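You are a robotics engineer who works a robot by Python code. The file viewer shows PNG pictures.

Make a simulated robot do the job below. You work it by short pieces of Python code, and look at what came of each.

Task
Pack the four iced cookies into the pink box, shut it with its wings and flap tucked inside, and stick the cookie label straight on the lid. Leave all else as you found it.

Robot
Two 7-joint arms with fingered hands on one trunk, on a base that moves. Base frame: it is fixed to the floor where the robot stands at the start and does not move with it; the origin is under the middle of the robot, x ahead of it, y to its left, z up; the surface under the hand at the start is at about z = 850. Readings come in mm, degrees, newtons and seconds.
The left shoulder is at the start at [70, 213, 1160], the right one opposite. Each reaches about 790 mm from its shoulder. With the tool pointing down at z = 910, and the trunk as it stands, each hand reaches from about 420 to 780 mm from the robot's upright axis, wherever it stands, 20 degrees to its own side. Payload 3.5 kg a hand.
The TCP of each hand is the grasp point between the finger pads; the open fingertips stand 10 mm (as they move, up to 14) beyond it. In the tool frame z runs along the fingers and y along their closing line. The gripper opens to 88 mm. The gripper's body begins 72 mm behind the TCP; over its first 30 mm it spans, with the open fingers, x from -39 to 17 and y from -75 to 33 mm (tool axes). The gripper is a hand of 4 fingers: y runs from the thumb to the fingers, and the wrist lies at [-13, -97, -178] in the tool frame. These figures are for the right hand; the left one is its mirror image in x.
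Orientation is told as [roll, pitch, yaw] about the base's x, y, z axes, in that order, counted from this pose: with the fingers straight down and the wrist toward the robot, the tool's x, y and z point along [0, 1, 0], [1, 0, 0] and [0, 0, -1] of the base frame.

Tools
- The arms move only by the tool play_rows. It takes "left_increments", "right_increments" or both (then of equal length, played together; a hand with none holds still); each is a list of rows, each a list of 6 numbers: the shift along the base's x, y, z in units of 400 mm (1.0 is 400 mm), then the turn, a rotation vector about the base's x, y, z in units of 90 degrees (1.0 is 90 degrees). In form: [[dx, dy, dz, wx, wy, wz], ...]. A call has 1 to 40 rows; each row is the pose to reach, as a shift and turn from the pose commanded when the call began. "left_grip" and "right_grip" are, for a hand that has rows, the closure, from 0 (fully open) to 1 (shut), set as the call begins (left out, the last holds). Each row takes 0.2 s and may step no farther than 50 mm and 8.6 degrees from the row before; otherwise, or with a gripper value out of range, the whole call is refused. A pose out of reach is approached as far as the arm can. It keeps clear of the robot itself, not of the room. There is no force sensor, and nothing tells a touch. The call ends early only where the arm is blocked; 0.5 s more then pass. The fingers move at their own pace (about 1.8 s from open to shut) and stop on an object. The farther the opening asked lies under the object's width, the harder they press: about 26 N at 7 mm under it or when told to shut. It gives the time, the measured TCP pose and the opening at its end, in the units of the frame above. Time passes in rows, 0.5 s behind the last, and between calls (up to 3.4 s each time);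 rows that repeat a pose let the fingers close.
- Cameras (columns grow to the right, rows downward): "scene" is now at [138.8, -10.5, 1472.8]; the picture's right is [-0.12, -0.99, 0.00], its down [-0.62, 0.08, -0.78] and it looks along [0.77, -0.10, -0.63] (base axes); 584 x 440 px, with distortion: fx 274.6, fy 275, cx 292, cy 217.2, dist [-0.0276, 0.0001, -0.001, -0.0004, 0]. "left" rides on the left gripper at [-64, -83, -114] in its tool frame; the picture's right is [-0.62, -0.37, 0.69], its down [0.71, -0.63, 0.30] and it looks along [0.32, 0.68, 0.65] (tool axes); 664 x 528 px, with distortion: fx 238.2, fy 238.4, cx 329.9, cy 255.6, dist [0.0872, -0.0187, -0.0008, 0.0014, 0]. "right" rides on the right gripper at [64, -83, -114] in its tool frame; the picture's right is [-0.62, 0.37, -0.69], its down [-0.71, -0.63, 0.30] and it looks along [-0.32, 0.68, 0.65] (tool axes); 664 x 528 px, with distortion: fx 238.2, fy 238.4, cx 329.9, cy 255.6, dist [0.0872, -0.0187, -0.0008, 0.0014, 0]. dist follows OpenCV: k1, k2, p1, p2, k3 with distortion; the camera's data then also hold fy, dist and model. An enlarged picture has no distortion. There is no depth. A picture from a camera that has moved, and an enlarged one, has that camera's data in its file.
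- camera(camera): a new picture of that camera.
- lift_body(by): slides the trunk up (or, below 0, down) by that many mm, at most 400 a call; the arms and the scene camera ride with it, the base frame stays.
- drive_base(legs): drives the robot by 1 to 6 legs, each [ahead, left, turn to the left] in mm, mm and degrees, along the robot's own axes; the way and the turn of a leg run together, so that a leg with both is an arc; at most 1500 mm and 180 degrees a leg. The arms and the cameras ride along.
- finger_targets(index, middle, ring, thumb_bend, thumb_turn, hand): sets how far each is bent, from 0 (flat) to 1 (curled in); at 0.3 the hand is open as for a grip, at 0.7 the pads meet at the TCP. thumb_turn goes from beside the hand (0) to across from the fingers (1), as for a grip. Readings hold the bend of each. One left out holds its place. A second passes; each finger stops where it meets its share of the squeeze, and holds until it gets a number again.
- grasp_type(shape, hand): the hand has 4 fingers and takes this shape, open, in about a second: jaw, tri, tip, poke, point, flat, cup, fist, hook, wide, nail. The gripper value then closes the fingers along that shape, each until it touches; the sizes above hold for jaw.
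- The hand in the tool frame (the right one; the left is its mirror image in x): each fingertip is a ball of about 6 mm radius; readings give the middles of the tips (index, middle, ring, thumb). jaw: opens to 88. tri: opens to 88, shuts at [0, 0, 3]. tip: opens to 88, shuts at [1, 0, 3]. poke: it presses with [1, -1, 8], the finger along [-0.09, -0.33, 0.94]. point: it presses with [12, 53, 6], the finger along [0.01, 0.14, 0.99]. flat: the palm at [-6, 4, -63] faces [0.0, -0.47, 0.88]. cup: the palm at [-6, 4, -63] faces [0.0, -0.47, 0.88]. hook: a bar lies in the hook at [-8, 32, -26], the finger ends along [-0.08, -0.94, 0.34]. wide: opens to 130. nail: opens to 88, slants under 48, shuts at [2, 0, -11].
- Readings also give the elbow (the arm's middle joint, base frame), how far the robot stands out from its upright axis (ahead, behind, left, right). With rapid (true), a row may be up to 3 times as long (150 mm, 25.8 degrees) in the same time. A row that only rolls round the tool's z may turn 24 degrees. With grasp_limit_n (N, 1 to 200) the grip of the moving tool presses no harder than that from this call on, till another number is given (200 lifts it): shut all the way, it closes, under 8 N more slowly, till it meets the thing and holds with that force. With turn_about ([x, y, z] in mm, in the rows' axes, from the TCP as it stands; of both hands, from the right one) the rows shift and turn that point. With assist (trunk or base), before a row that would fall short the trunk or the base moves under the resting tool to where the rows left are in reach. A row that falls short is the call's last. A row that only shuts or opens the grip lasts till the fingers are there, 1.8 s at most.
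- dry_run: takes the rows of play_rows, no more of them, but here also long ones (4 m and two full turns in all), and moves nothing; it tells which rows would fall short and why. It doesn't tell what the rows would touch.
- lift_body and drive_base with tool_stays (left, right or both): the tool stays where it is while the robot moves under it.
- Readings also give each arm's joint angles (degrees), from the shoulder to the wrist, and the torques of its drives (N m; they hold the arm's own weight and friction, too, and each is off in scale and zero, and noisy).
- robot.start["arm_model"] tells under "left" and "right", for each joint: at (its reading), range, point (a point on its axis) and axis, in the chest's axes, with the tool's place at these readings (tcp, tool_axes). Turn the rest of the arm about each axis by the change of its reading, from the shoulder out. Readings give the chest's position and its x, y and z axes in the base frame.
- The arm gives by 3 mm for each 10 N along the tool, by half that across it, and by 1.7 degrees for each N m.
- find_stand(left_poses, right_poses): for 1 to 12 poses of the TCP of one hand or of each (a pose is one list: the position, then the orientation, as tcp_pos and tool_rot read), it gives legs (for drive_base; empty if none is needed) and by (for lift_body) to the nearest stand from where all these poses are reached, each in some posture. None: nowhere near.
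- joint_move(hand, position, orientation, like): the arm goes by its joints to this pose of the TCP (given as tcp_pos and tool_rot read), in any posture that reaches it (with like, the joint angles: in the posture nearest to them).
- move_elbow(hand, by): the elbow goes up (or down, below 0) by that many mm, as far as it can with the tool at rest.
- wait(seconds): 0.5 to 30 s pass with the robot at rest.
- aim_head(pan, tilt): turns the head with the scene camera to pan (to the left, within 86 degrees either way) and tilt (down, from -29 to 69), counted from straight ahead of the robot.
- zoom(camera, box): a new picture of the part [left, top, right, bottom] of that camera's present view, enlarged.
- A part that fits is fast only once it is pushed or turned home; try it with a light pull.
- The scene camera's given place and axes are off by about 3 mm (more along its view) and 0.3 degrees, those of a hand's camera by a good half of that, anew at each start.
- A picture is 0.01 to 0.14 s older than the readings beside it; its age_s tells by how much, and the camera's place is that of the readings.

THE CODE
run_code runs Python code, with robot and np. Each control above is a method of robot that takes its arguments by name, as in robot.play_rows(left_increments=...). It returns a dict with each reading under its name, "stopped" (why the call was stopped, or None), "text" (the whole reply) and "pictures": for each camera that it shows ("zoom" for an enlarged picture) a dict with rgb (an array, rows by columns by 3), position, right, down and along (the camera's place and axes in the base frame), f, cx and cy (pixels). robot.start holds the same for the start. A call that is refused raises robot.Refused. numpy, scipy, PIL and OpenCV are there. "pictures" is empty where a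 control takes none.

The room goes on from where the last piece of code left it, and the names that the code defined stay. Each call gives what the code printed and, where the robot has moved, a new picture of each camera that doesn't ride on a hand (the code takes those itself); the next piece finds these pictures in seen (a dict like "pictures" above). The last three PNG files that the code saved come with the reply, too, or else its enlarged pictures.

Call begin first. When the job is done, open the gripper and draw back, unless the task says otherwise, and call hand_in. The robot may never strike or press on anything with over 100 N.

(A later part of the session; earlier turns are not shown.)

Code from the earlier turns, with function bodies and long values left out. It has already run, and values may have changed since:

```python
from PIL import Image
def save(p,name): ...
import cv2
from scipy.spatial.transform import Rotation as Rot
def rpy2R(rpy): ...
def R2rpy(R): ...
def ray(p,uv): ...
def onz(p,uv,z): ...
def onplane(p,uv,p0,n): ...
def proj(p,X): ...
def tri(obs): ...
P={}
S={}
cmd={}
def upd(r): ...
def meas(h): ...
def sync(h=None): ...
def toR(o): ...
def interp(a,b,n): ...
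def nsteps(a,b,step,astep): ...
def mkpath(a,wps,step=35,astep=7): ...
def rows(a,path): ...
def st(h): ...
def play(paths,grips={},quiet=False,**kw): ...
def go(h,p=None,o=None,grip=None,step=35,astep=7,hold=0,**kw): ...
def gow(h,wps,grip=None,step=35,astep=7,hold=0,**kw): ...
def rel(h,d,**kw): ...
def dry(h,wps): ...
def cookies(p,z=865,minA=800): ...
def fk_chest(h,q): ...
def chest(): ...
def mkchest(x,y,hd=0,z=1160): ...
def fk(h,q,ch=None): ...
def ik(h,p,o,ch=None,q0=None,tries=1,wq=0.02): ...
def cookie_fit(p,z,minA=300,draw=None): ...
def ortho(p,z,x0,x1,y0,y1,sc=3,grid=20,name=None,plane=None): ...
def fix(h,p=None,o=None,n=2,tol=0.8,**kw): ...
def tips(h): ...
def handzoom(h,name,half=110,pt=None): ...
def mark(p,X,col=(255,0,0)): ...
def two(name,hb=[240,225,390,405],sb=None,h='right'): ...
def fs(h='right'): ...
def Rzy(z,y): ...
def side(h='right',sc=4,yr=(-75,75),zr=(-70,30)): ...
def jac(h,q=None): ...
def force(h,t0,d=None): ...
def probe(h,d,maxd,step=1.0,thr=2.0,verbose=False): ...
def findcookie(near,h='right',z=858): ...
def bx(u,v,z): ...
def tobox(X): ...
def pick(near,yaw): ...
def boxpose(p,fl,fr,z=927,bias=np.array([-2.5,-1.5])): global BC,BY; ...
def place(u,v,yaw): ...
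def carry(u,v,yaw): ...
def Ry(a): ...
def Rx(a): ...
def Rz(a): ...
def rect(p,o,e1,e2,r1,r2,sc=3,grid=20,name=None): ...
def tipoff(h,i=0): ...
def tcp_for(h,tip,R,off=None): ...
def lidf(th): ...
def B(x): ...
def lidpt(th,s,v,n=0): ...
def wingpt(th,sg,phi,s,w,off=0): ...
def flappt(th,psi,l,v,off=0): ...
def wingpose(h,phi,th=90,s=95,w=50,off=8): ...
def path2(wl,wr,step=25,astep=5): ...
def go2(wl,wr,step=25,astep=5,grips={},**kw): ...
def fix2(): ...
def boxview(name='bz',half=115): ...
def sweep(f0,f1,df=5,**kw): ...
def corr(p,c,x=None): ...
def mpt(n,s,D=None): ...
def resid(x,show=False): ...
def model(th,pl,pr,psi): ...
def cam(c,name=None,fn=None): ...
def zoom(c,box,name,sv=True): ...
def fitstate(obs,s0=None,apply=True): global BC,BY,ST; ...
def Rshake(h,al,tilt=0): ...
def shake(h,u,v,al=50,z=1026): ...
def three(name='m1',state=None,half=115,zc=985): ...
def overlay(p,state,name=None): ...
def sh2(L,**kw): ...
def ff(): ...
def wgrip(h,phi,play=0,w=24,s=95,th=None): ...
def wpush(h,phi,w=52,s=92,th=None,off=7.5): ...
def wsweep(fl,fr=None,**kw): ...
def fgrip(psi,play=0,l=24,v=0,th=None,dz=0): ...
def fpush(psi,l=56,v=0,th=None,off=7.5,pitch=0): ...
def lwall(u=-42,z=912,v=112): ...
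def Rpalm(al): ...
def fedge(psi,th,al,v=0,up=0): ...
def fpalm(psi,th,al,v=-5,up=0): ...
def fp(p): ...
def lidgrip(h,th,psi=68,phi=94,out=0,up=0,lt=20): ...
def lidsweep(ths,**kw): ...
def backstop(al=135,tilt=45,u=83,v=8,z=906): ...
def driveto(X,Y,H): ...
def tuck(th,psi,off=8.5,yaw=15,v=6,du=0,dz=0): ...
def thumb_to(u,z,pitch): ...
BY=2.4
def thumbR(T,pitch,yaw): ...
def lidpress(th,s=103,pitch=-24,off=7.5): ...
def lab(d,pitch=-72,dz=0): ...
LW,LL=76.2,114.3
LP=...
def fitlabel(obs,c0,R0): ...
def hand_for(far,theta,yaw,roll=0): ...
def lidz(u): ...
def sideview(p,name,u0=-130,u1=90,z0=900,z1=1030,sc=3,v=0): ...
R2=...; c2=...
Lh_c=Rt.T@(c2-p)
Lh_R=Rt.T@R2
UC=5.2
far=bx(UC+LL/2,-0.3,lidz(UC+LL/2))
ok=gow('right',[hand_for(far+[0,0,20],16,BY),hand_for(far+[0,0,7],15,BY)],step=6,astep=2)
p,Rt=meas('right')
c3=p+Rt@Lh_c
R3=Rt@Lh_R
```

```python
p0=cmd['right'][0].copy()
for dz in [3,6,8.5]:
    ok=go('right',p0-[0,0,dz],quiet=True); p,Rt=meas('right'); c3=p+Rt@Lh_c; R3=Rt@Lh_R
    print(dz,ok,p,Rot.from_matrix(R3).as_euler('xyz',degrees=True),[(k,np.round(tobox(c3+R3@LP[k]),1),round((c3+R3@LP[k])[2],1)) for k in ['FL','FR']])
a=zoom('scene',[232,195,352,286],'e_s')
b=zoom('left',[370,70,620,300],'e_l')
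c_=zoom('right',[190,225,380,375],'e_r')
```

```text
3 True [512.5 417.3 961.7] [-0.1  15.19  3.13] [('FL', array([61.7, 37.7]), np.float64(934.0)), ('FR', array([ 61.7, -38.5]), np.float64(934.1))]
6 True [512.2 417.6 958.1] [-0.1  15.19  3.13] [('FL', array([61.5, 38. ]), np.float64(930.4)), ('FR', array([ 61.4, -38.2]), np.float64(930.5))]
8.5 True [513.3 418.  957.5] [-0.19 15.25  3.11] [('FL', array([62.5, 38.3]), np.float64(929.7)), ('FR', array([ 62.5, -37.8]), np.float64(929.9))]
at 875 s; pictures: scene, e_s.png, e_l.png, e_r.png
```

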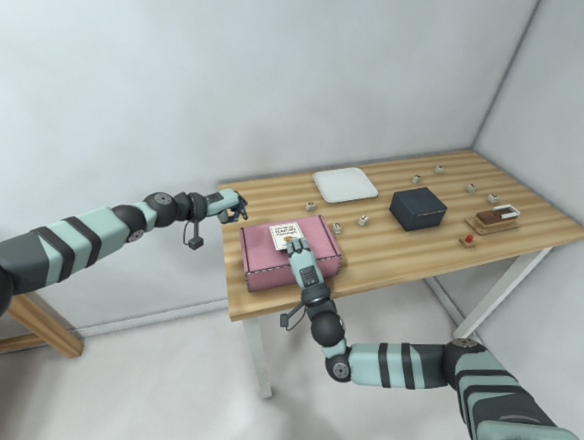

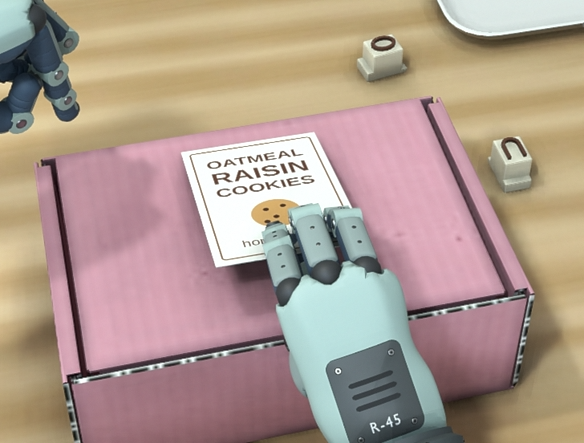

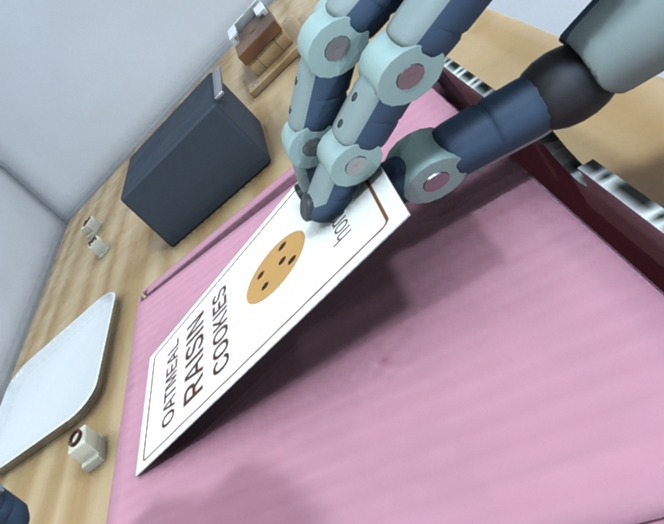

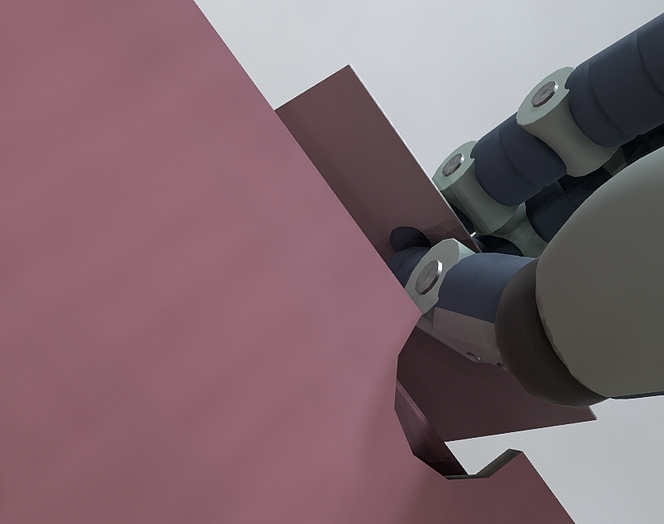

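```python
for k,uv in [('FL',(180.5,152)),('FR',(314.5,132))]: print(k,np.round(tobox(onz(P['e_s'],uv,930)),1))
for k,uv,z in [('BL',(56,157),930),('BR',(420,98),930),('FL',(86,370),925.3),('FR',(505,294),925.3)]: print(k,np.round(tobox(onz(P['e_s'],uv,z)),1))
print(S['left_fingertips'])
offL=np.array(S['left_fingertips'][0]); RL=rpy2R([0,-28,-65])
hold=bx(54,0,932.2+6)
r=dry('left',[(tcp_for('left',hold+[0,40,35],RL,offL),RL),(tcp_for('left',hold+[0,0,15],RL,offL),RL),(tcp_for('left',hold+[0,0,-5],RL,offL),RL)])
ok=gow('left',[(tcp_for('left',hold+[0,40,35],RL,offL),RL),(tcp_for('left',hold+[0,0,14],RL,offL),RL)],step=15)
assert ok
fix('left',n=1); print(tips('left')[0],np.round(tobox(tips('left')[0]),1))
three('n4',state=None,half=70,zc=950)
```

```text
FL [66.2 36.6]
FR [ 64.7 -39.7]
BL [ 78.2 104.3]
BR [  78.5 -106.4]
FL [-65.8 105.8]
FR [ -67.9 -105.2]
[[-1.5, 1.4, 3.2], [7.7, -3.0, -40.4], [21.1, -5.5, -46.0], [-6.2, -1.7, -34.1]]
every row is in reach
left fingertips at the last pose, as now bent (base frame): [[602.0, 424.0, 933.0], [601.0, 450.0, 969.0], [610.0, 460.0, 973.0], [590.0, 441.0, 964.0]]
left pos [602.7 428.1 953.9] rot [ -0.2 -27.9 -65.1] w 0.2 err [-0.4  1.7 -0.5] q [ 99   9  53  57  -9 -22 -70]
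left pos [603.5 426.3 954.2] rot [  0.3 -28.1 -64.9] w 0.2 err [ 0.4 -0.1 -0.2] q [ 99   9  53  57  -9 -21 -70]
[603.32 423.18 952.03] [54.4 -0.1]
at 878 s; pictures: scene, n4S.png, n4L.png, n4R.png
```

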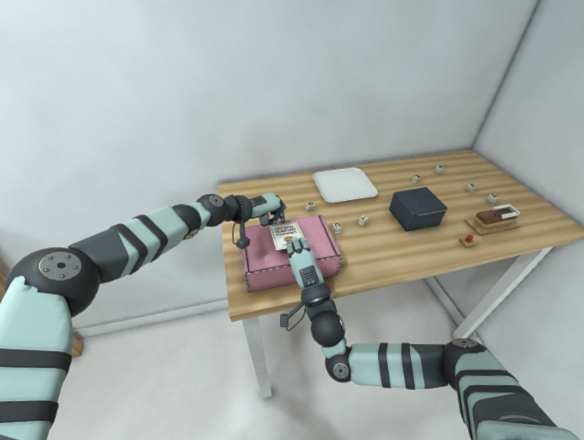

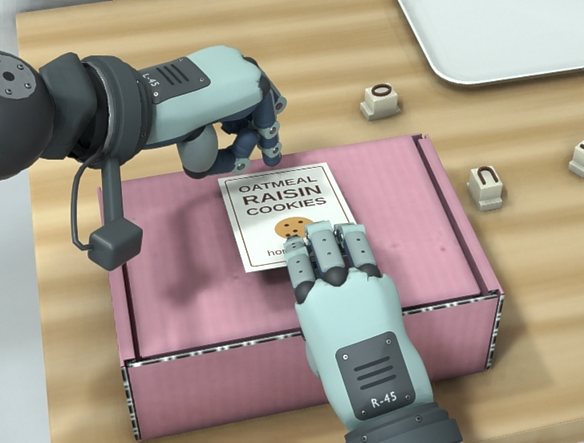

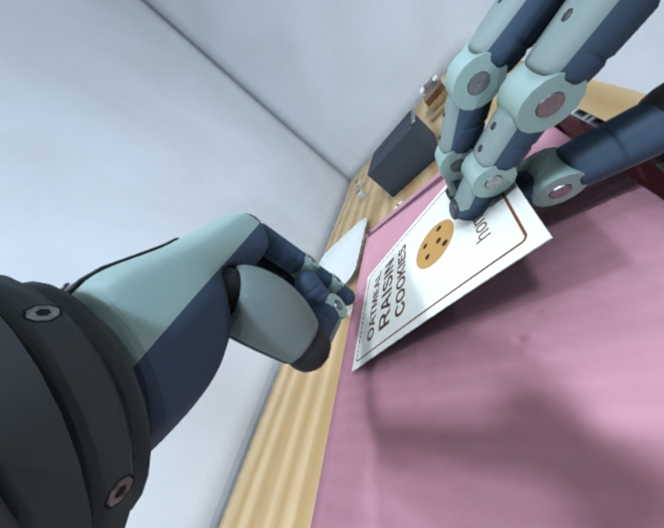

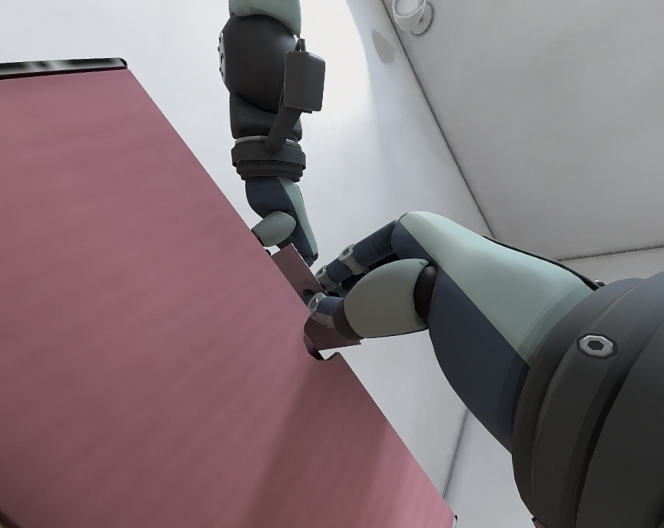

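```python
go('left',cmd['left'][0]-[0,0,8],quiet=True)
t0L=np.array(S['left_joint torques']); t0R=np.array(S['right_joint torques'])
hit,log=probe('left',[0,0,-1],14,step=1.2,thr=2.5)
print(hit,log); print(tips('left')[0],S['left_fingertips'][0]); print(np.round(force('right',t0R),1))
three('n5',state=None,half=70,zc=950)
```

```text
True [(1.2, 945.7, 0.4), (2.4, 945.2, 0.6), (3.6, 943.0, 0.2), (4.8, 941.3, 0.4), (6.0, 941.7, 0.6), (7.2, 940.6, 1.5), (8.4, 940.2, 4.4)]
[602.52 422.58 938.04] [-1.5, 1.4, 3.2]
[ 0.2  0.1 -0.3]
at 883 s; pictures: scene, n5S.png, n5L.png, n5R.png
```

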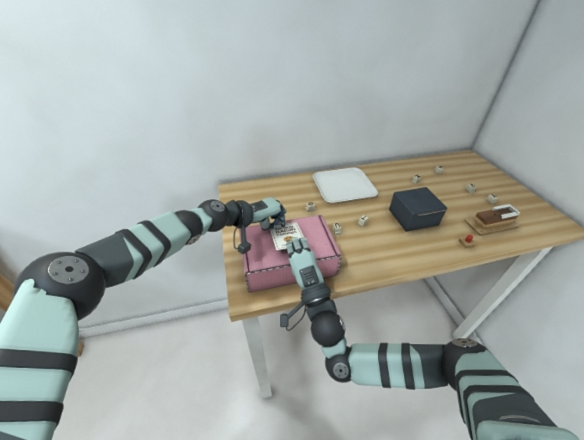

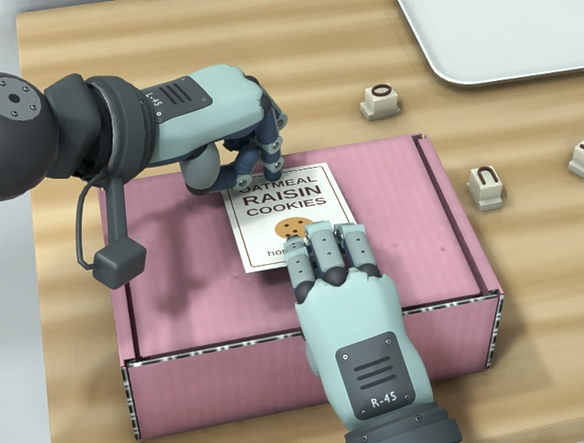

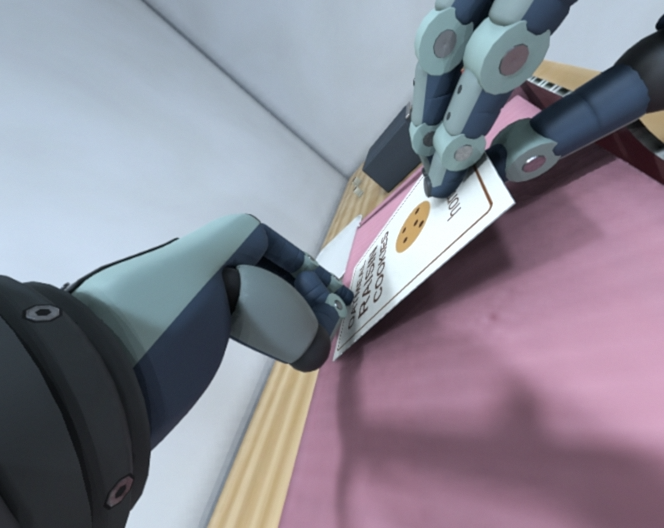

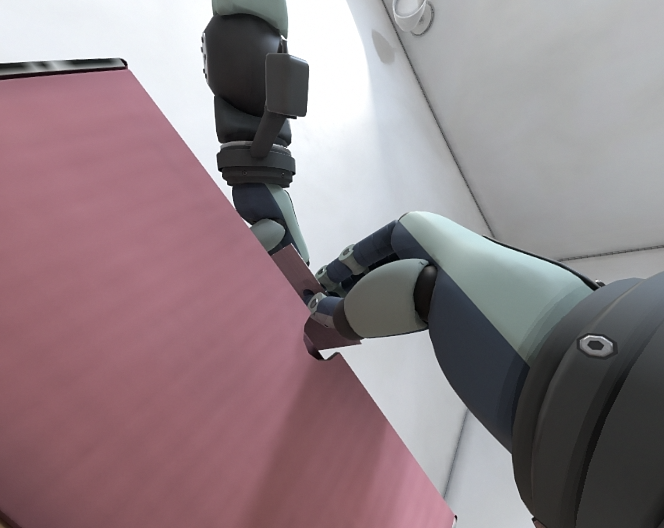

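```python
print(S['right_bend'],S['right_fingertips'])
r=upd(robot.finger_targets(index=0.58,middle=0.58,ring=0.58,hand='right')); print(r['stopped'])
print(S['right_bend'],S['right_fingertips'])
upd(robot.wait(seconds=1.0))
print(S['right_bend'],S['right_fingertips'], round(force('left',t0L,[0,0,-1]),1))
three('n6',state=None,half=70,zc=950)
```

```text
[0.71, 0.71, 0.72, 0.7, 1.0] [[4.5, 4.2, 2.7], [-8.9, 2.2, 2.3], [-22.6, 0.3, -1.0], [-0.3, -5.1, 2.2]]
None
[0.61, 0.59, 0.58, 0.71, 1.0] [[2.7, 14.8, 3.9], [-9.2, 17.2, 4.0], [-26.0, 15.9, 3.0], [-0.6, -5.8, 3.3]]
[0.59, 0.58, 0.57, 0.73, 1.0] [[4.7, 17.6, 4.5], [-8.8, 18.2, 3.9], [-25.9, 17.4, 2.5], [-0.6, -5.8, 3.3]] 4.4
at 885 s; pictures: scene, n6S.png, n6L.png, n6R.png
```

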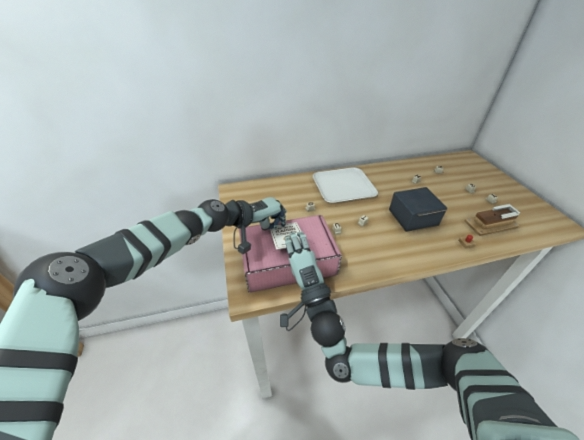

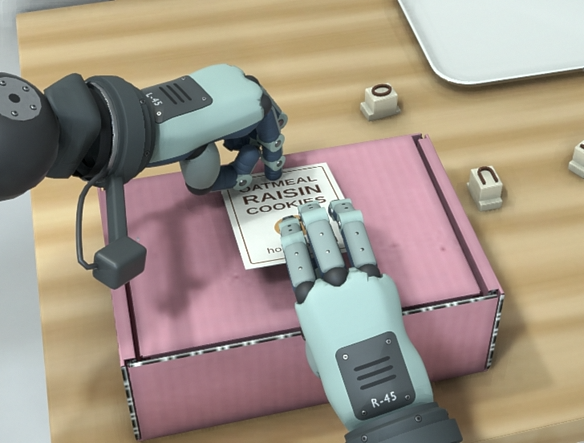

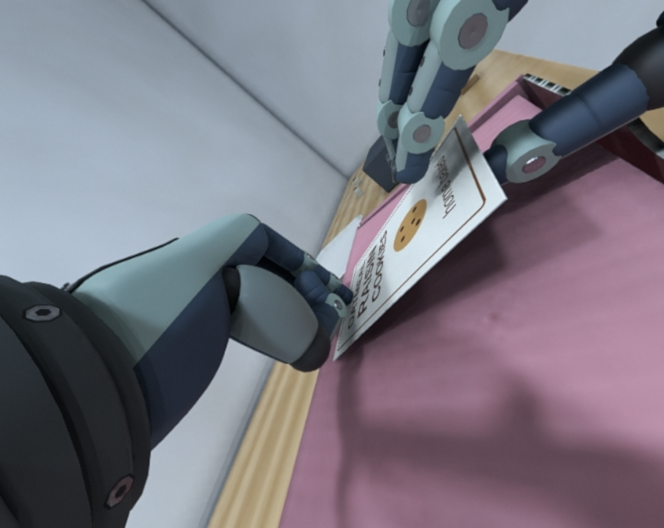

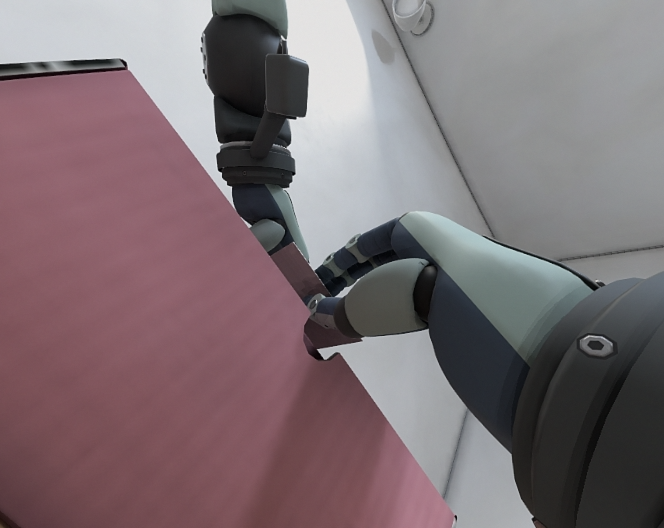

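```python
eu=Rz(BY)[:,0]
p0=cmd['right'][0].copy()
ok=go('right',p0-eu*12+[0,0,-1.5],step=2)
print(round(force('left',t0L,[0,0,-1]),1))
three('n7',state=None,half=70,zc=950)
```

```text
right pos [500.7 416.5 954.8] rot [-43.1 -74.8  47.8] w 8.5 err [-0.4 -0.1  0.6] q [  38   34   93  104  -73    9 -165]
2.9
at 887 s; pictures: scene, n7S.png, n7L.png, n7R.png
```

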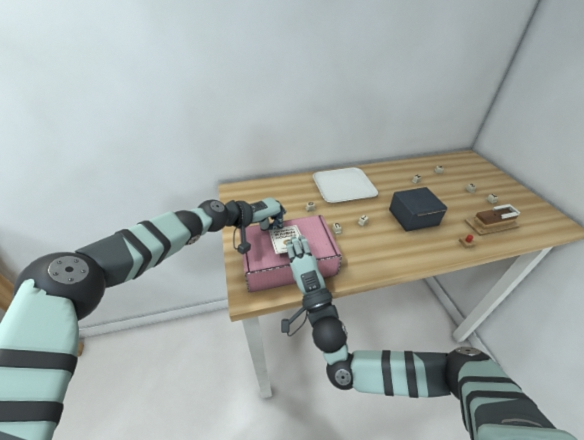

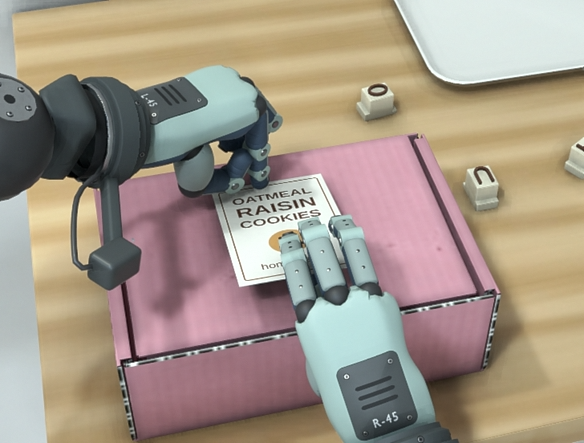

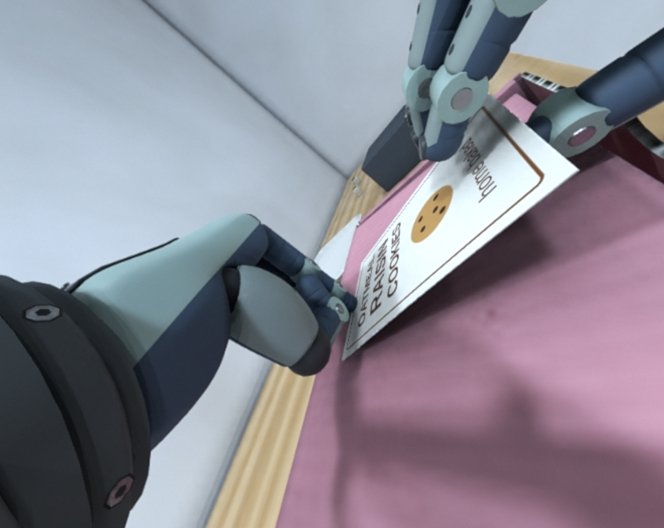

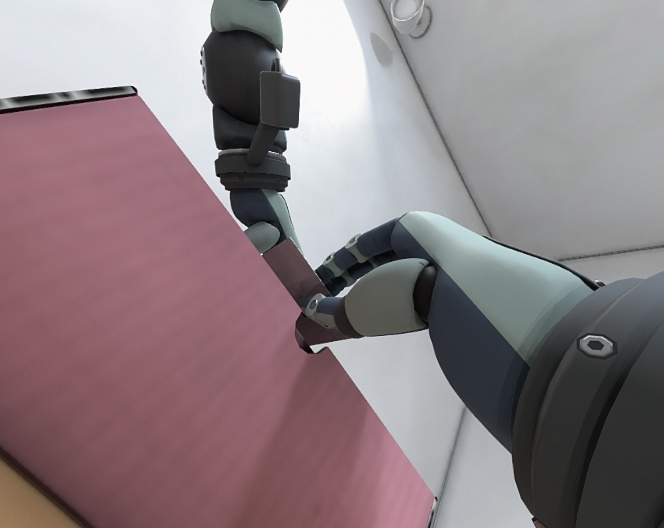

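```python
st('left'); print(S['left_fingertips'],S['left_bend']); print(tips('left')[0],np.round(tobox(tips('left')[0]),1))
print('FL',np.round(force('left',t0L),1),'FR',np.round(force('right',t0R),1))
print(S['right_fingertips'],S['right_bend'],np.round(tobox(tips('right')[3]),1),tips('right')[3])
print(S['chest position'],S['robot x, y, heading'])
a=zoom('scene',[232,195,352,286],'f_s')
b=zoom('left',[320,60,664,380],'f_l')
c_=zoom('right',[230,215,380,365],'f_r')
```

```text
left pos [603.4 425.1 939.9] rot [  0.1 -28.2 -64.8] w 0.2 err [ 0.3 -1.3  1.9] q [ 97   8  52  56 -10 -21 -71]
[[-2.6, -6.4, 0.5], [7.7, -3.0, -40.4], [21.1, -5.5, -46.0], [-4.1, -3.4, -34.1]] [0.73, 0.93, 0.95, 1.0, 1.0]
[598.75 428.88 936.43] [50.2  5.8]
FL [-0.3  1.2  3.4] FR [1.5 0.3 0.3]
[[4.7, 17.6, 4.5], [-8.8, 18.2, 3.9], [-25.9, 17.4, 2.5], [0.2, -3.9, 3.2]] [0.59, 0.58, 0.57, 0.73, 1.0] [-46.   -1.6] [503.13 416.14 950.39]
[-50.7, 511.9, 1134.8] [-52.0, 512.3, -0.2]
at 887 s; pictures: f_s.png, f_l.png, f_r.png
```

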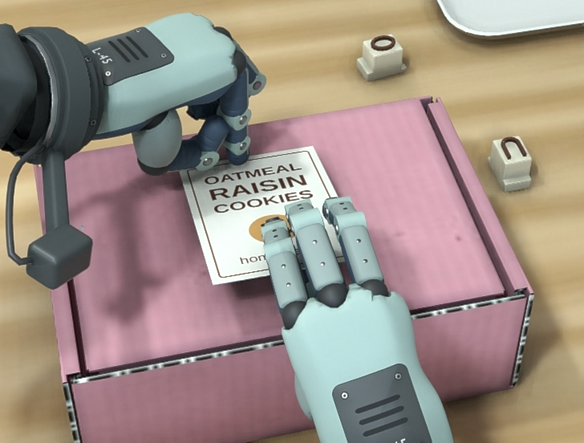

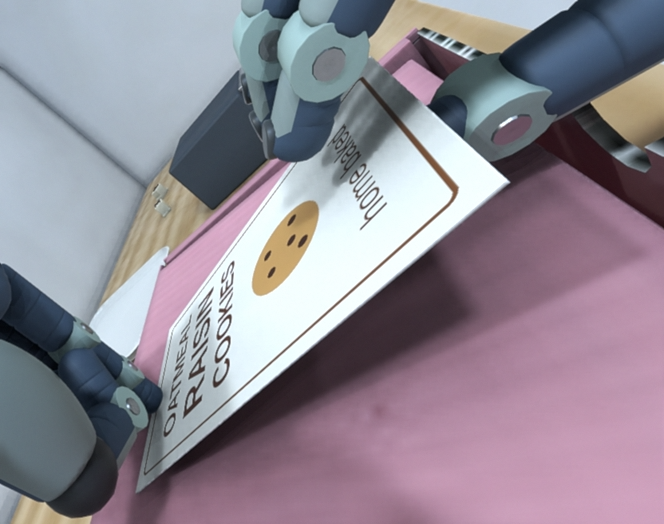

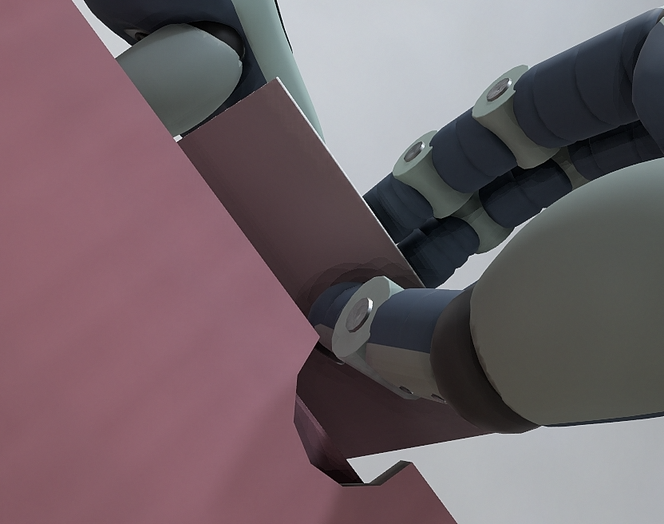

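```python
ims=[Image.open(n+'R.png').crop((250,220,380,365)).resize((390,435),Image.LANCZOS) for n in ['n5','n6','n7']]
W=Image.new('RGB',(1170,435)); [W.paste(im,(390*i,0)) for i,im in enumerate(ims)]; W.save('cmp.png')
p,Rt=meas('right')
c4,R4=fitlabel({'f_s':{'FR':(313.5,145.5),'NL':(212,285)},'f_l':{'NL':(510,182),'FL':(135,493),'NR':(369,57)},'f_r':{'NL':(278,77)}},p+Rt@Lh_c,Rt@Lh_R)
print(c4,np.round(tobox(c4),1),Rot.from_matrix(R4).as_euler('xyz',degrees=True))
for k in LP: print(k,np.round(tobox(c4+R4@LP[k]),1),round((c4+R4@LP[k])[2],1))
print('right tips in label frame',((tips('right')-c4)@R4).round(1)); print('left tip',((tips('left')[0]-c4)@R4).round(1))
for k,uv,z in [('BR',(420,98),930),('FL',(86,370),925.3),('FR',(505,294),925.3)]: print(k,np.round(tobox(onz(P['f_s'],uv,z)),1))
```

```text
res [ -3.2   0.3   1.8   3.2  -2.5  -9.2   1.4  -3.4  -0.7   1.2 -12.5  -0.3]
[548.   422.92 942.71] [-0.8  2.7] [-0.16 13.89  3.53]
NL [-56.5  40.5] 956.3
NR [-56.  -35.7] 956.5
FL [54.4 41.1] 928.9
FR [ 54.9 -35.1] 929.1
right tips in label frame [[-45.5   4.3  17. ]
 [-46.2  -8.9  20. ]
 [-47.7 -25.8  22.2]
 [-45.7  -4.   -3.4]]
left tip [51.   2.8  6.2]
BR [  78.1 -106.5]
FL [-66.2 105.6]
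FR [ -68.3 -105.3]
at 887 s; pictures: cmp.png
```

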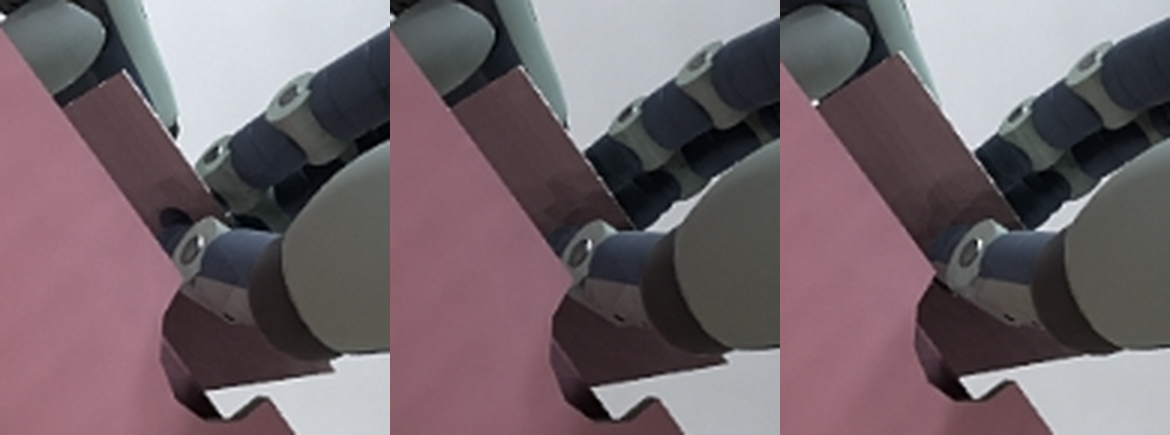

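```python
go('left',cmd['left'][0]+[0,0,12],step=4)
print(S['left_fingertips'],S['left_bend'])
a=zoom('scene',[232,195,352,286],'g_s0')
p0=cmd['right'][0].copy()
ok=go('right',p0+eu*9+[0,0,0.5]+Rz(BY)[:,1]*-1.0,step=2)
print(S['right_fingertips'],S['left_fingertips'])
a=zoom('scene',[232,195,352,286],'g_s')
b=zoom('left',[320,60,664,380],'g_l')
c_=zoom('right',[230,215,380,365],'g_r')
```

```text
left pos [604.5 425.7 950.4] rot [  0.2 -28.1 -64.8] w 0.2 err [ 1.4 -0.7  0.4] q [ 98   9  53  57  -9 -21 -71]
[[-2.1, -0.4, 3.6], [7.7, -3.0, -40.4], [21.1, -5.5, -46.0], [-5.9, -2.7, -33.5]] [0.71, 0.93, 0.95, 1.0, 1.0]
right pos [509.4 417.5 956.2] rot [-42.9 -74.8  47.8] w 10.1 err [-0.7  1.4  1.5] q [  39   33   94  103  -72    9 -164]
[[5.1, 20.4, 3.9], [-8.6, 20.5, 3.3], [-22.6, 21.1, 0.3], [0.2, -3.9, 3.2]] [[-2.1, -0.4, 3.6], [7.7, -3.0, -40.4], [21.1, -5.5, -46.0], [-5.9, -2.7, -33.5]]
at 890 s; pictures: scene, g_s.png, g_l.png, g_r.png
```

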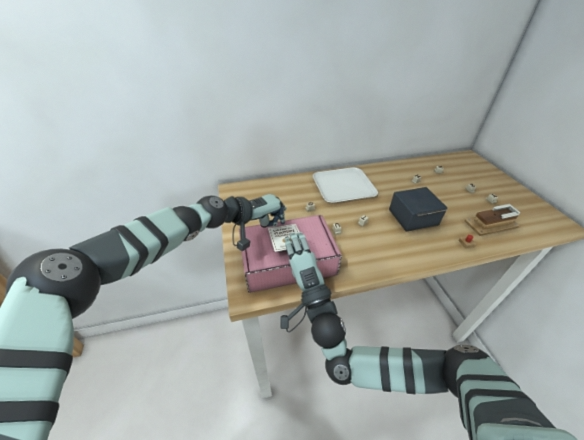

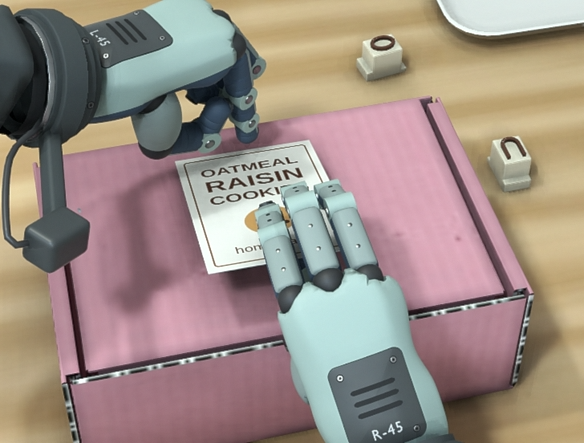

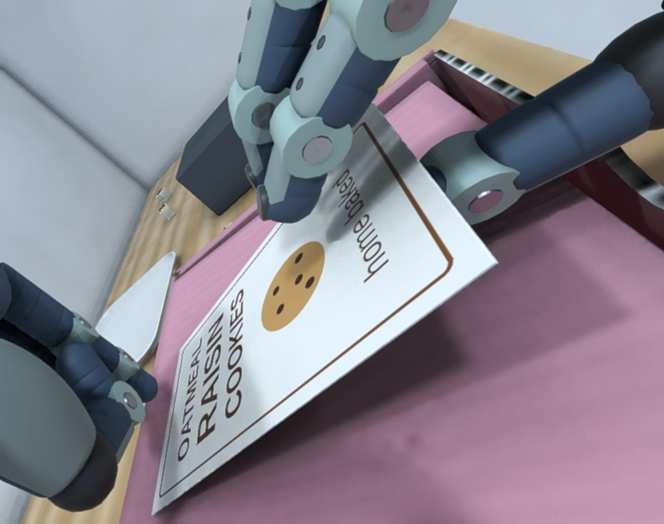

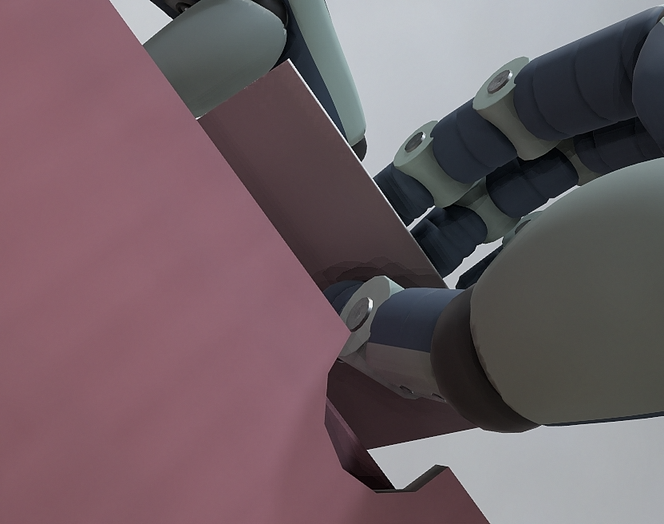

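```python
def rep(c,R):
    print('centre',np.round(tobox(c),1),round(c[2],1),'rpy',Rot.from_matrix(R).as_euler('xyz',degrees=True).round(1),'box yaw',round(BY,1))
    print([(k,np.round(tobox(c+R@LP[k]),1).tolist(),round((c+R@LP[k])[2],1)) for k in LP])
c5,R5=fitlabel({'g_s':{'FL':(175.5,160),'FR':(308,139),'NL':(208,274)},'g_l':{'NL':(498,263),'FL':(152,515),'FR':(179,348)},'g_r':{'NL':(290,59)}},c4,R4)
rep(c5,R5)
print('right tips in label frame',((tips('right')-c5)@R5).round(1))
for k,uv,z in [('BR',(420,98),930),('FL',(86,370),925.3),('FR',(505,294),925.3)]: print(k,np.round(tobox(onz(P['g_s'],uv,z)),1))
Image.fromarray(np.hstack([P['g_s0']['rgb'][80:330,140:400],P['g_s']['rgb'][80:330,140:400]])).resize((1040,500),Image.LANCZOS).save('cmp.png')
```

```text
res [ -2.4   3.   -0.6   1.2   0.2   2.7  -2.   -8.5  -0.6  -2.3  -0.9  -0.1 -10.2  -0.6]
centre [3.6 3.6] 944.9 rpy [-0.4 15.2  3.1] box yaw 3.2
[('NL', [-51.5, 41.8], np.float64(959.6)), ('NR', [-51.5, -34.4], np.float64(960.2)), ('FL', [58.8, 41.6], np.float64(929.6)), ('FR', [58.7, -34.6], np.float64(930.1))]
right tips in label frame [[-42.3   4.5  18.9]
 [-42.9  -9.   21.4]
 [-46.  -22.7  24.3]
 [-41.2  -4.7  -4.1]]
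BR [  78.1 -106.7]
FL [-66.  105.3]
FR [ -68.2 -105.5]
at 890 s; pictures: cmp.png
```

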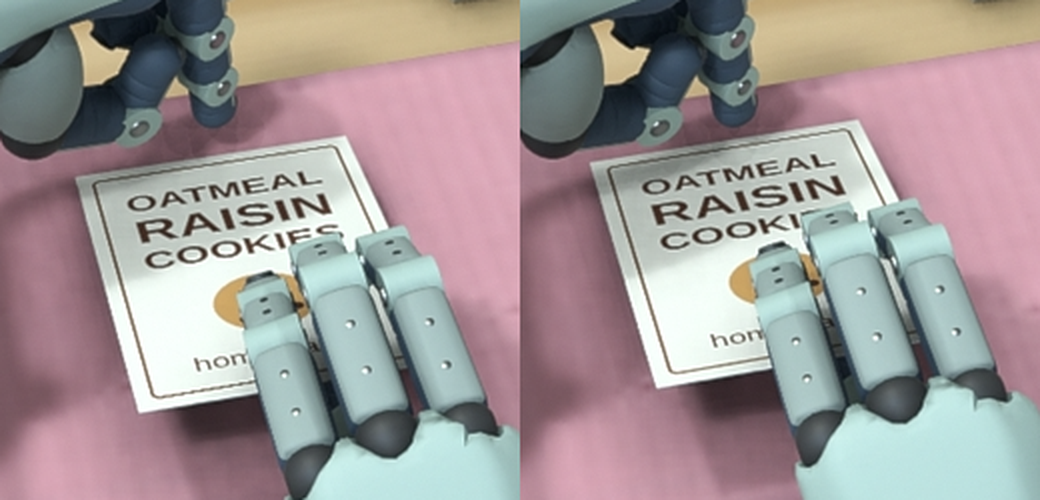

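```python
p0=cmd['right'][0].copy()
ok=go('right',p0+eu*6+[0,0,-0.5]+Rz(BY)[:,1]*-0.5,step=2)
a=zoom('scene',[232,195,352,286],'h_s')
b=zoom('left',[320,60,664,380],'h_l')
p0=cmd['right'][0].copy(); dback=-eu*np.cos(np.radians(16))+np.array([0,0,np.sin(np.radians(16))])
r=dry('right',[(p0+dback*s,cmd['right'][1]) for s in (15,30,45)])
q,e=ik('right',p0+dback*45,cmd['right'][1]); print(q.round(),e,S['right_joint angles'],S['right_elbow'])
```

```text
right pos [516.1 416.5 955.5] rot [-43.1 -74.8  47.9] w 10.1 err [-0.   0.6  1.3] q [  39   33   94  101  -72    9 -163]
every row is in reach
right fingertips at the last pose, as now bent (base frame): [[480.0, 423.0, 985.0], [480.0, 409.0, 988.0], [479.0, 396.0, 992.0], [475.0, 413.0, 962.0]]
[  40.   36.   88.  111.  -79.   10. -170.] 0.013169795039166819 [39.4, 32.7, 94.1, 101.2, -71.7, 9.4, -162.7] [181.2, 163.2, 931.0]
at 891 s; pictures: scene, h_s.png, h_l.png
```

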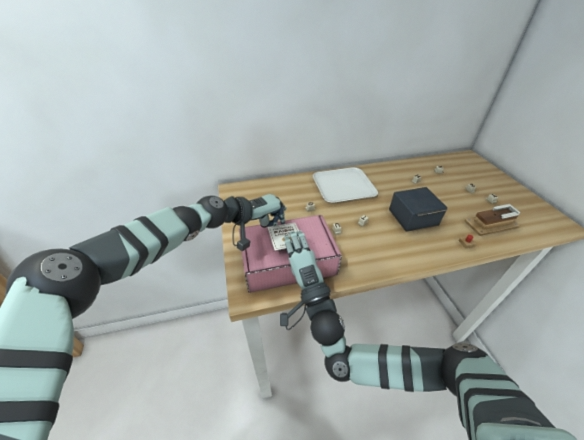

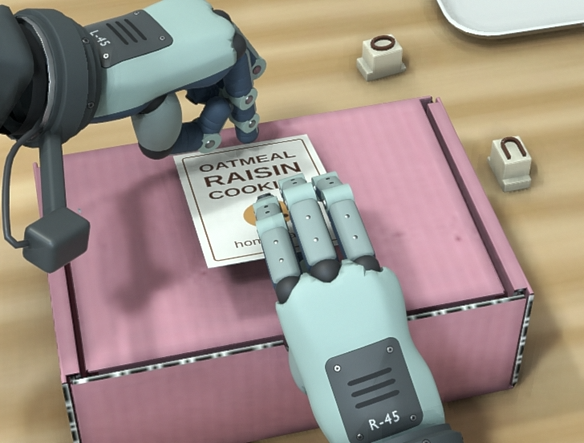

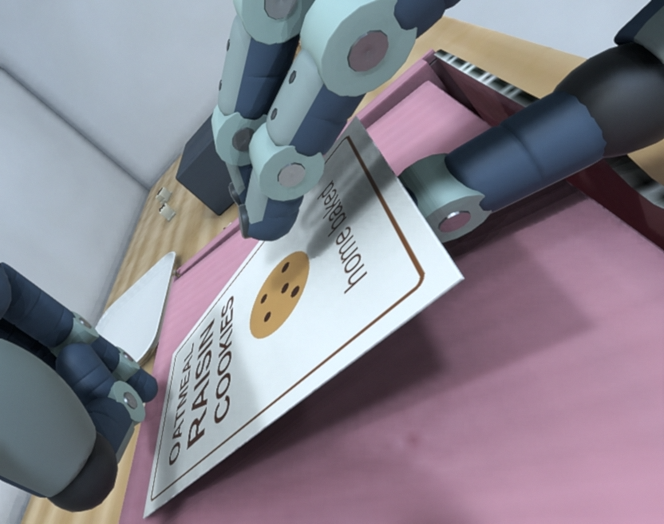

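```python
c6,R6=fitlabel({'h_s':{'FL':(172.5,154),'FR':(306,134),'NL':(208,268)},'h_l':{'NL':(464,279),'FL':(144,519),'FR':(173,352),'NR':(358,116)}},c5,R5)
rep(c6,R6)
print('right tips in label frame',((tips('right')-c6)@R6).round(1))
tgt=c6+R6@np.array([LL/2-6.5,0,6.0]); print(np.round(tobox(tgt),1),tgt)
offL=np.array(S['left_fingertips'][0]); RL=rpy2R([0,-24,-65])
ok=go('left',tcp_for('left',tgt+[0,0,6],RL,offL),RL,step=5); fix('left',n=1)
print(np.round(tobox(tips('left')[0]),1),tips('left')[0])
three('n8',state=None,half=70,zc=950)
```

```text
res [-0.9  3.3 -0.5  1.5 -2.1  3.1 -0.4 -0.2 -1.3 -3.1 -0.6  0.7 -0.9  0.6]
centre [8.1 3.9] 944.2 rpy [-0.2 14.9  2.9] box yaw 3.2
[('NL', [-47.0, 42.3], np.float64(958.7)), ('NR', [-47.3, -33.9], np.float64(959.0)), ('FL', [63.5, 41.7], np.float64(929.4)), ('FR', [63.2, -34.4], np.float64(929.7))]
right tips in label frame [[-40.1   2.8  19.7]
 [-40.7 -10.7  22.3]
 [-43.7 -24.4  25.2]
 [-39.2  -6.5  -3.3]]
[58.6  3.7] [607.25 427.21 937.01]
left pos [607.7 427.1 948.4] rot [  0.2 -24.  -64.8] w 0.2 err [-1.  -2.   1.9] q [ 99   6  52  53  -5 -25 -69]
left pos [610.6 431.  945.6] rot [  0.2 -23.9 -65.3] w 0.2 err [ 1.9  1.9 -0.9] q [ 99   6  52  52  -6 -26 -70]
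[60.6  5.5] [609.16 429.13 942.14]
at 893 s; pictures: scene, n8S.png, n8L.png, n8R.png
```

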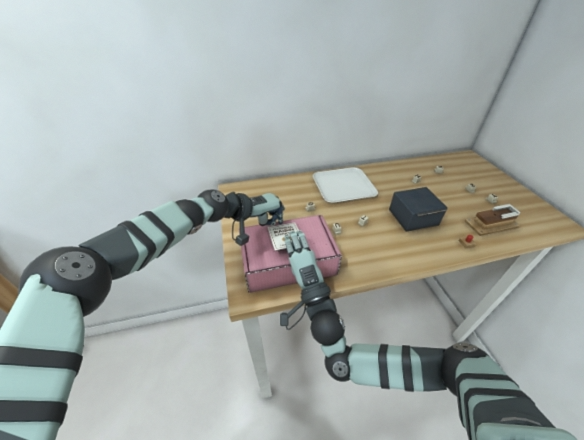

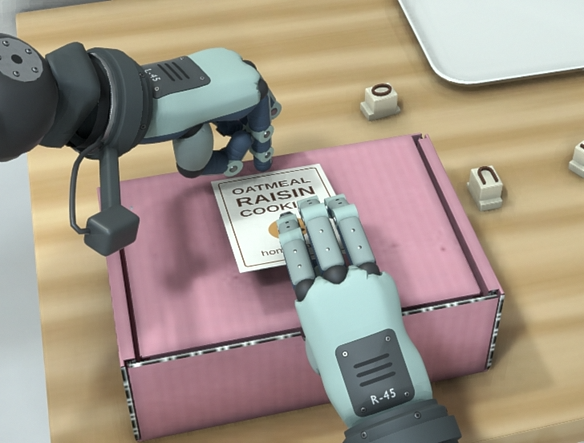

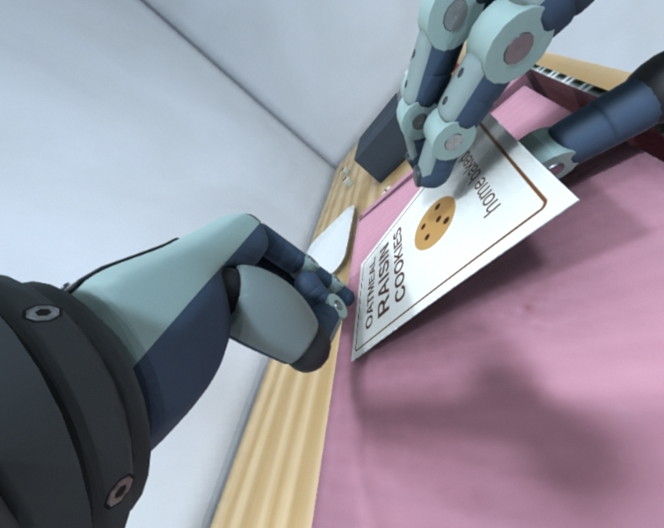

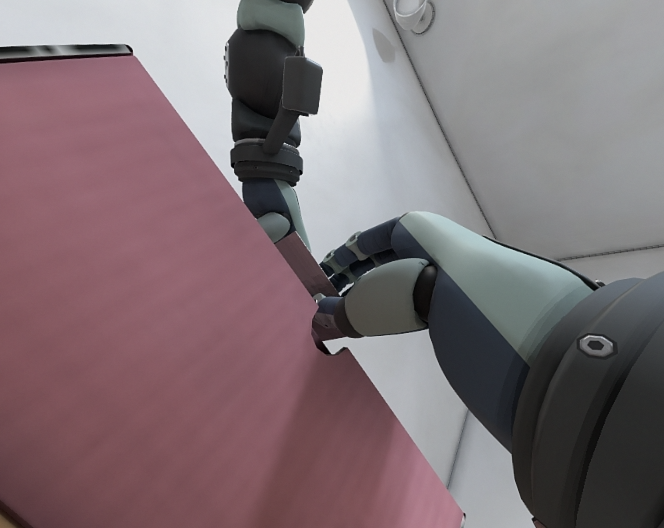

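```python
ev=Rz(BY)[:,1]
go('left',cmd['left'][0]-eu*3-ev*3.0,step=2)
print(np.round(tobox(tips('left')[0]),1),tips('left')[0])
t0L=np.array(S['left_joint torques']); t0R=np.array(S['right_joint torques'])
hit,log=probe('left',[0,0,-1],10,step=1.0,thr=2.2)
print(hit,log); print(np.round(tobox(tips('left')[0]),1),tips('left')[0],S['left_fingertips'][0])
a=zoom('scene',[232,195,352,286],'i_s')
b=zoom('left',[320,60,664,380],'i_l')
```

```text
left pos [608.5 426.9 946.6] rot [  0.3 -23.9 -65.3] w 0.2 err [2.6 1.  0.1] q [ 99   6  52  52  -6 -25 -69]
[58.3  1.5] [607.07 425.03 943.14]
True [(1.0, 944.6, -0.0), (2.0, 943.7, 0.2), (3.0, 941.3, 0.2), (4.0, 941.2, -0.1), (5.0, 939.4, 0.9), (6.0, 939.1, 2.0), (7.0, 939.0, 3.6)]
[56.4  1.2] [605.22 424.62 936.85] [-1.7, 1.0, 2.8]
at 896 s; pictures: scene, i_s.png, i_l.png
```

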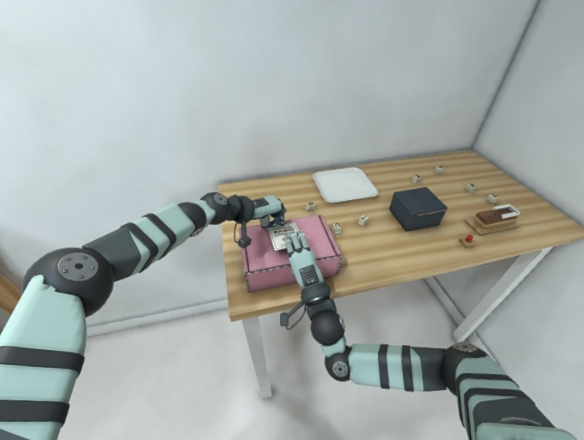

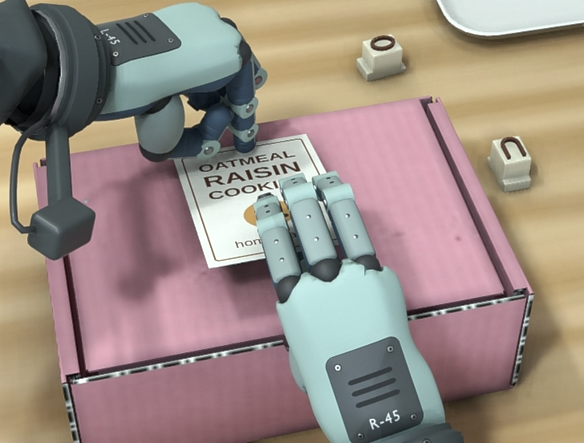

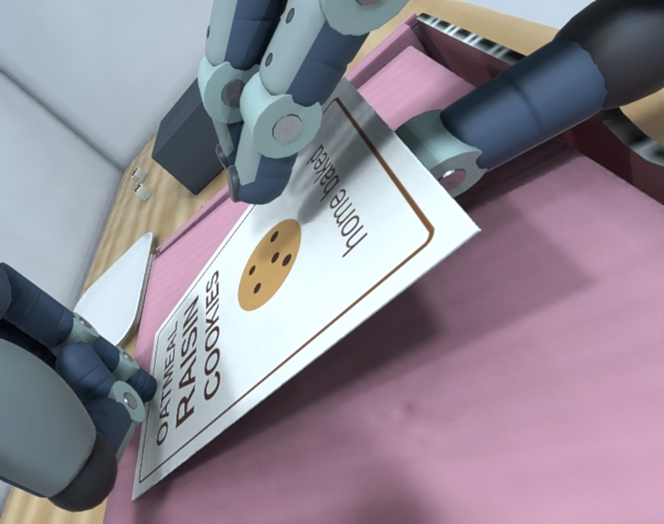

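```python
p0=cmd['right'][0].copy()
ok=go('right',p0+dback*47,step=48)
print(ok, round(force('left',t0L,[0,0,-1]),1), S['left_fingertips'][0], np.round(tobox(tips('left')[0]),1),tips('left')[0])
a=zoom('scene',[232,195,352,286],'j_s')
b=zoom('left',[320,60,664,380],'j_l')
```

```text
right pos [471.6 414.6 966.5] rot [-42.7 -74.8  47.5] w 10.1 err [ 0.6  1.2 -0.6] q [  35   36   94  113  -75    8 -172]
True 1.7 [-1.6, 0.0, 2.6] [56.6  2.6] [605.29 425.98 936.12]
at 897 s; pictures: scene, j_s.png, j_l.png
```

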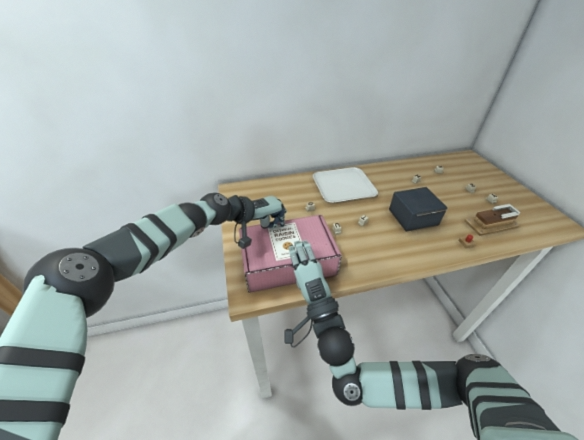

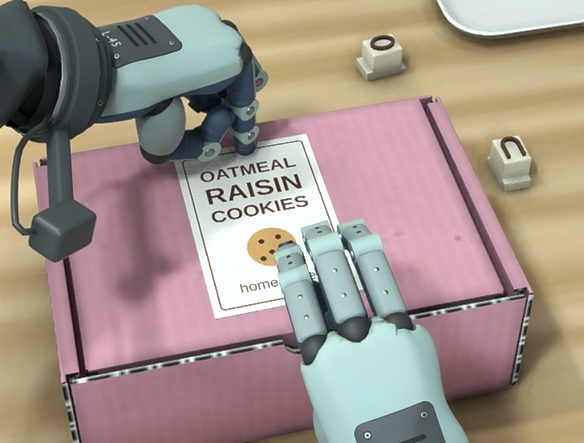

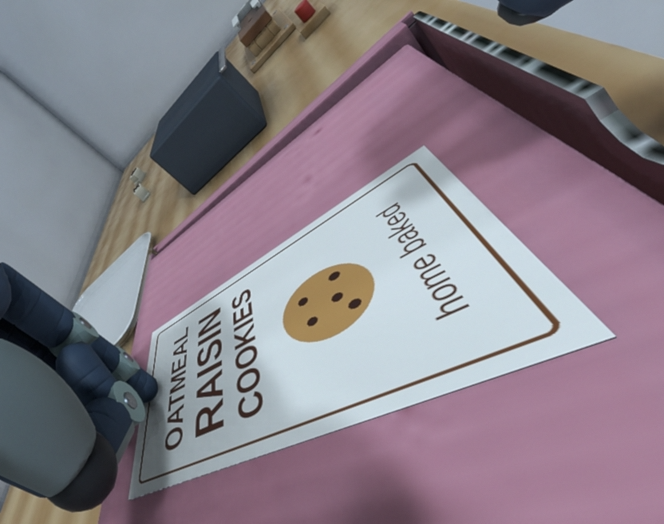

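```python
pr=cmd['right'][0].copy()
ok=gow('right',[(pr+[0,-10,40],Rz(3)@rpy2R([0,-70,0])),([470,290,1030],[0,-50,10])],step=20,astep=5)
assert ok
c7,R7=fitlabel({'j_s':{'FR':(305.5,134),'NL':(214,319)},'j_l':{'NL':(616,337),'FL':(129,499),'FR':(151,334),'NR':(424,145)}},bx(6,4,928),Rz(3)@Ry(-2))
rep(c7,R7)
a=zoom('scene',[232,205,352,296],'k_s')
ortho(P['k_s'],928,460,650,290,550,3,10,'k_o')
```

```text
!! STOP None | ['right hand out of reach, approached as far as the arm can: row 3 (row 3: joint 5, 7 at its end (1 is at the shoulder); short by 14.0 mm and 5.0 degrees)']
right pos [474.4 406.1 993.5] rot [-11.9 -72.7  16. ] w 10.1 err [  4.4 116.1 -36.5] q [  44   36   87  120  -84   21 -173]
Traceback (most recent call last):
  File "code154", line 3, in <module>
    assert ok
           ^^
AssertionError
at 898 s; pictures: scene
```

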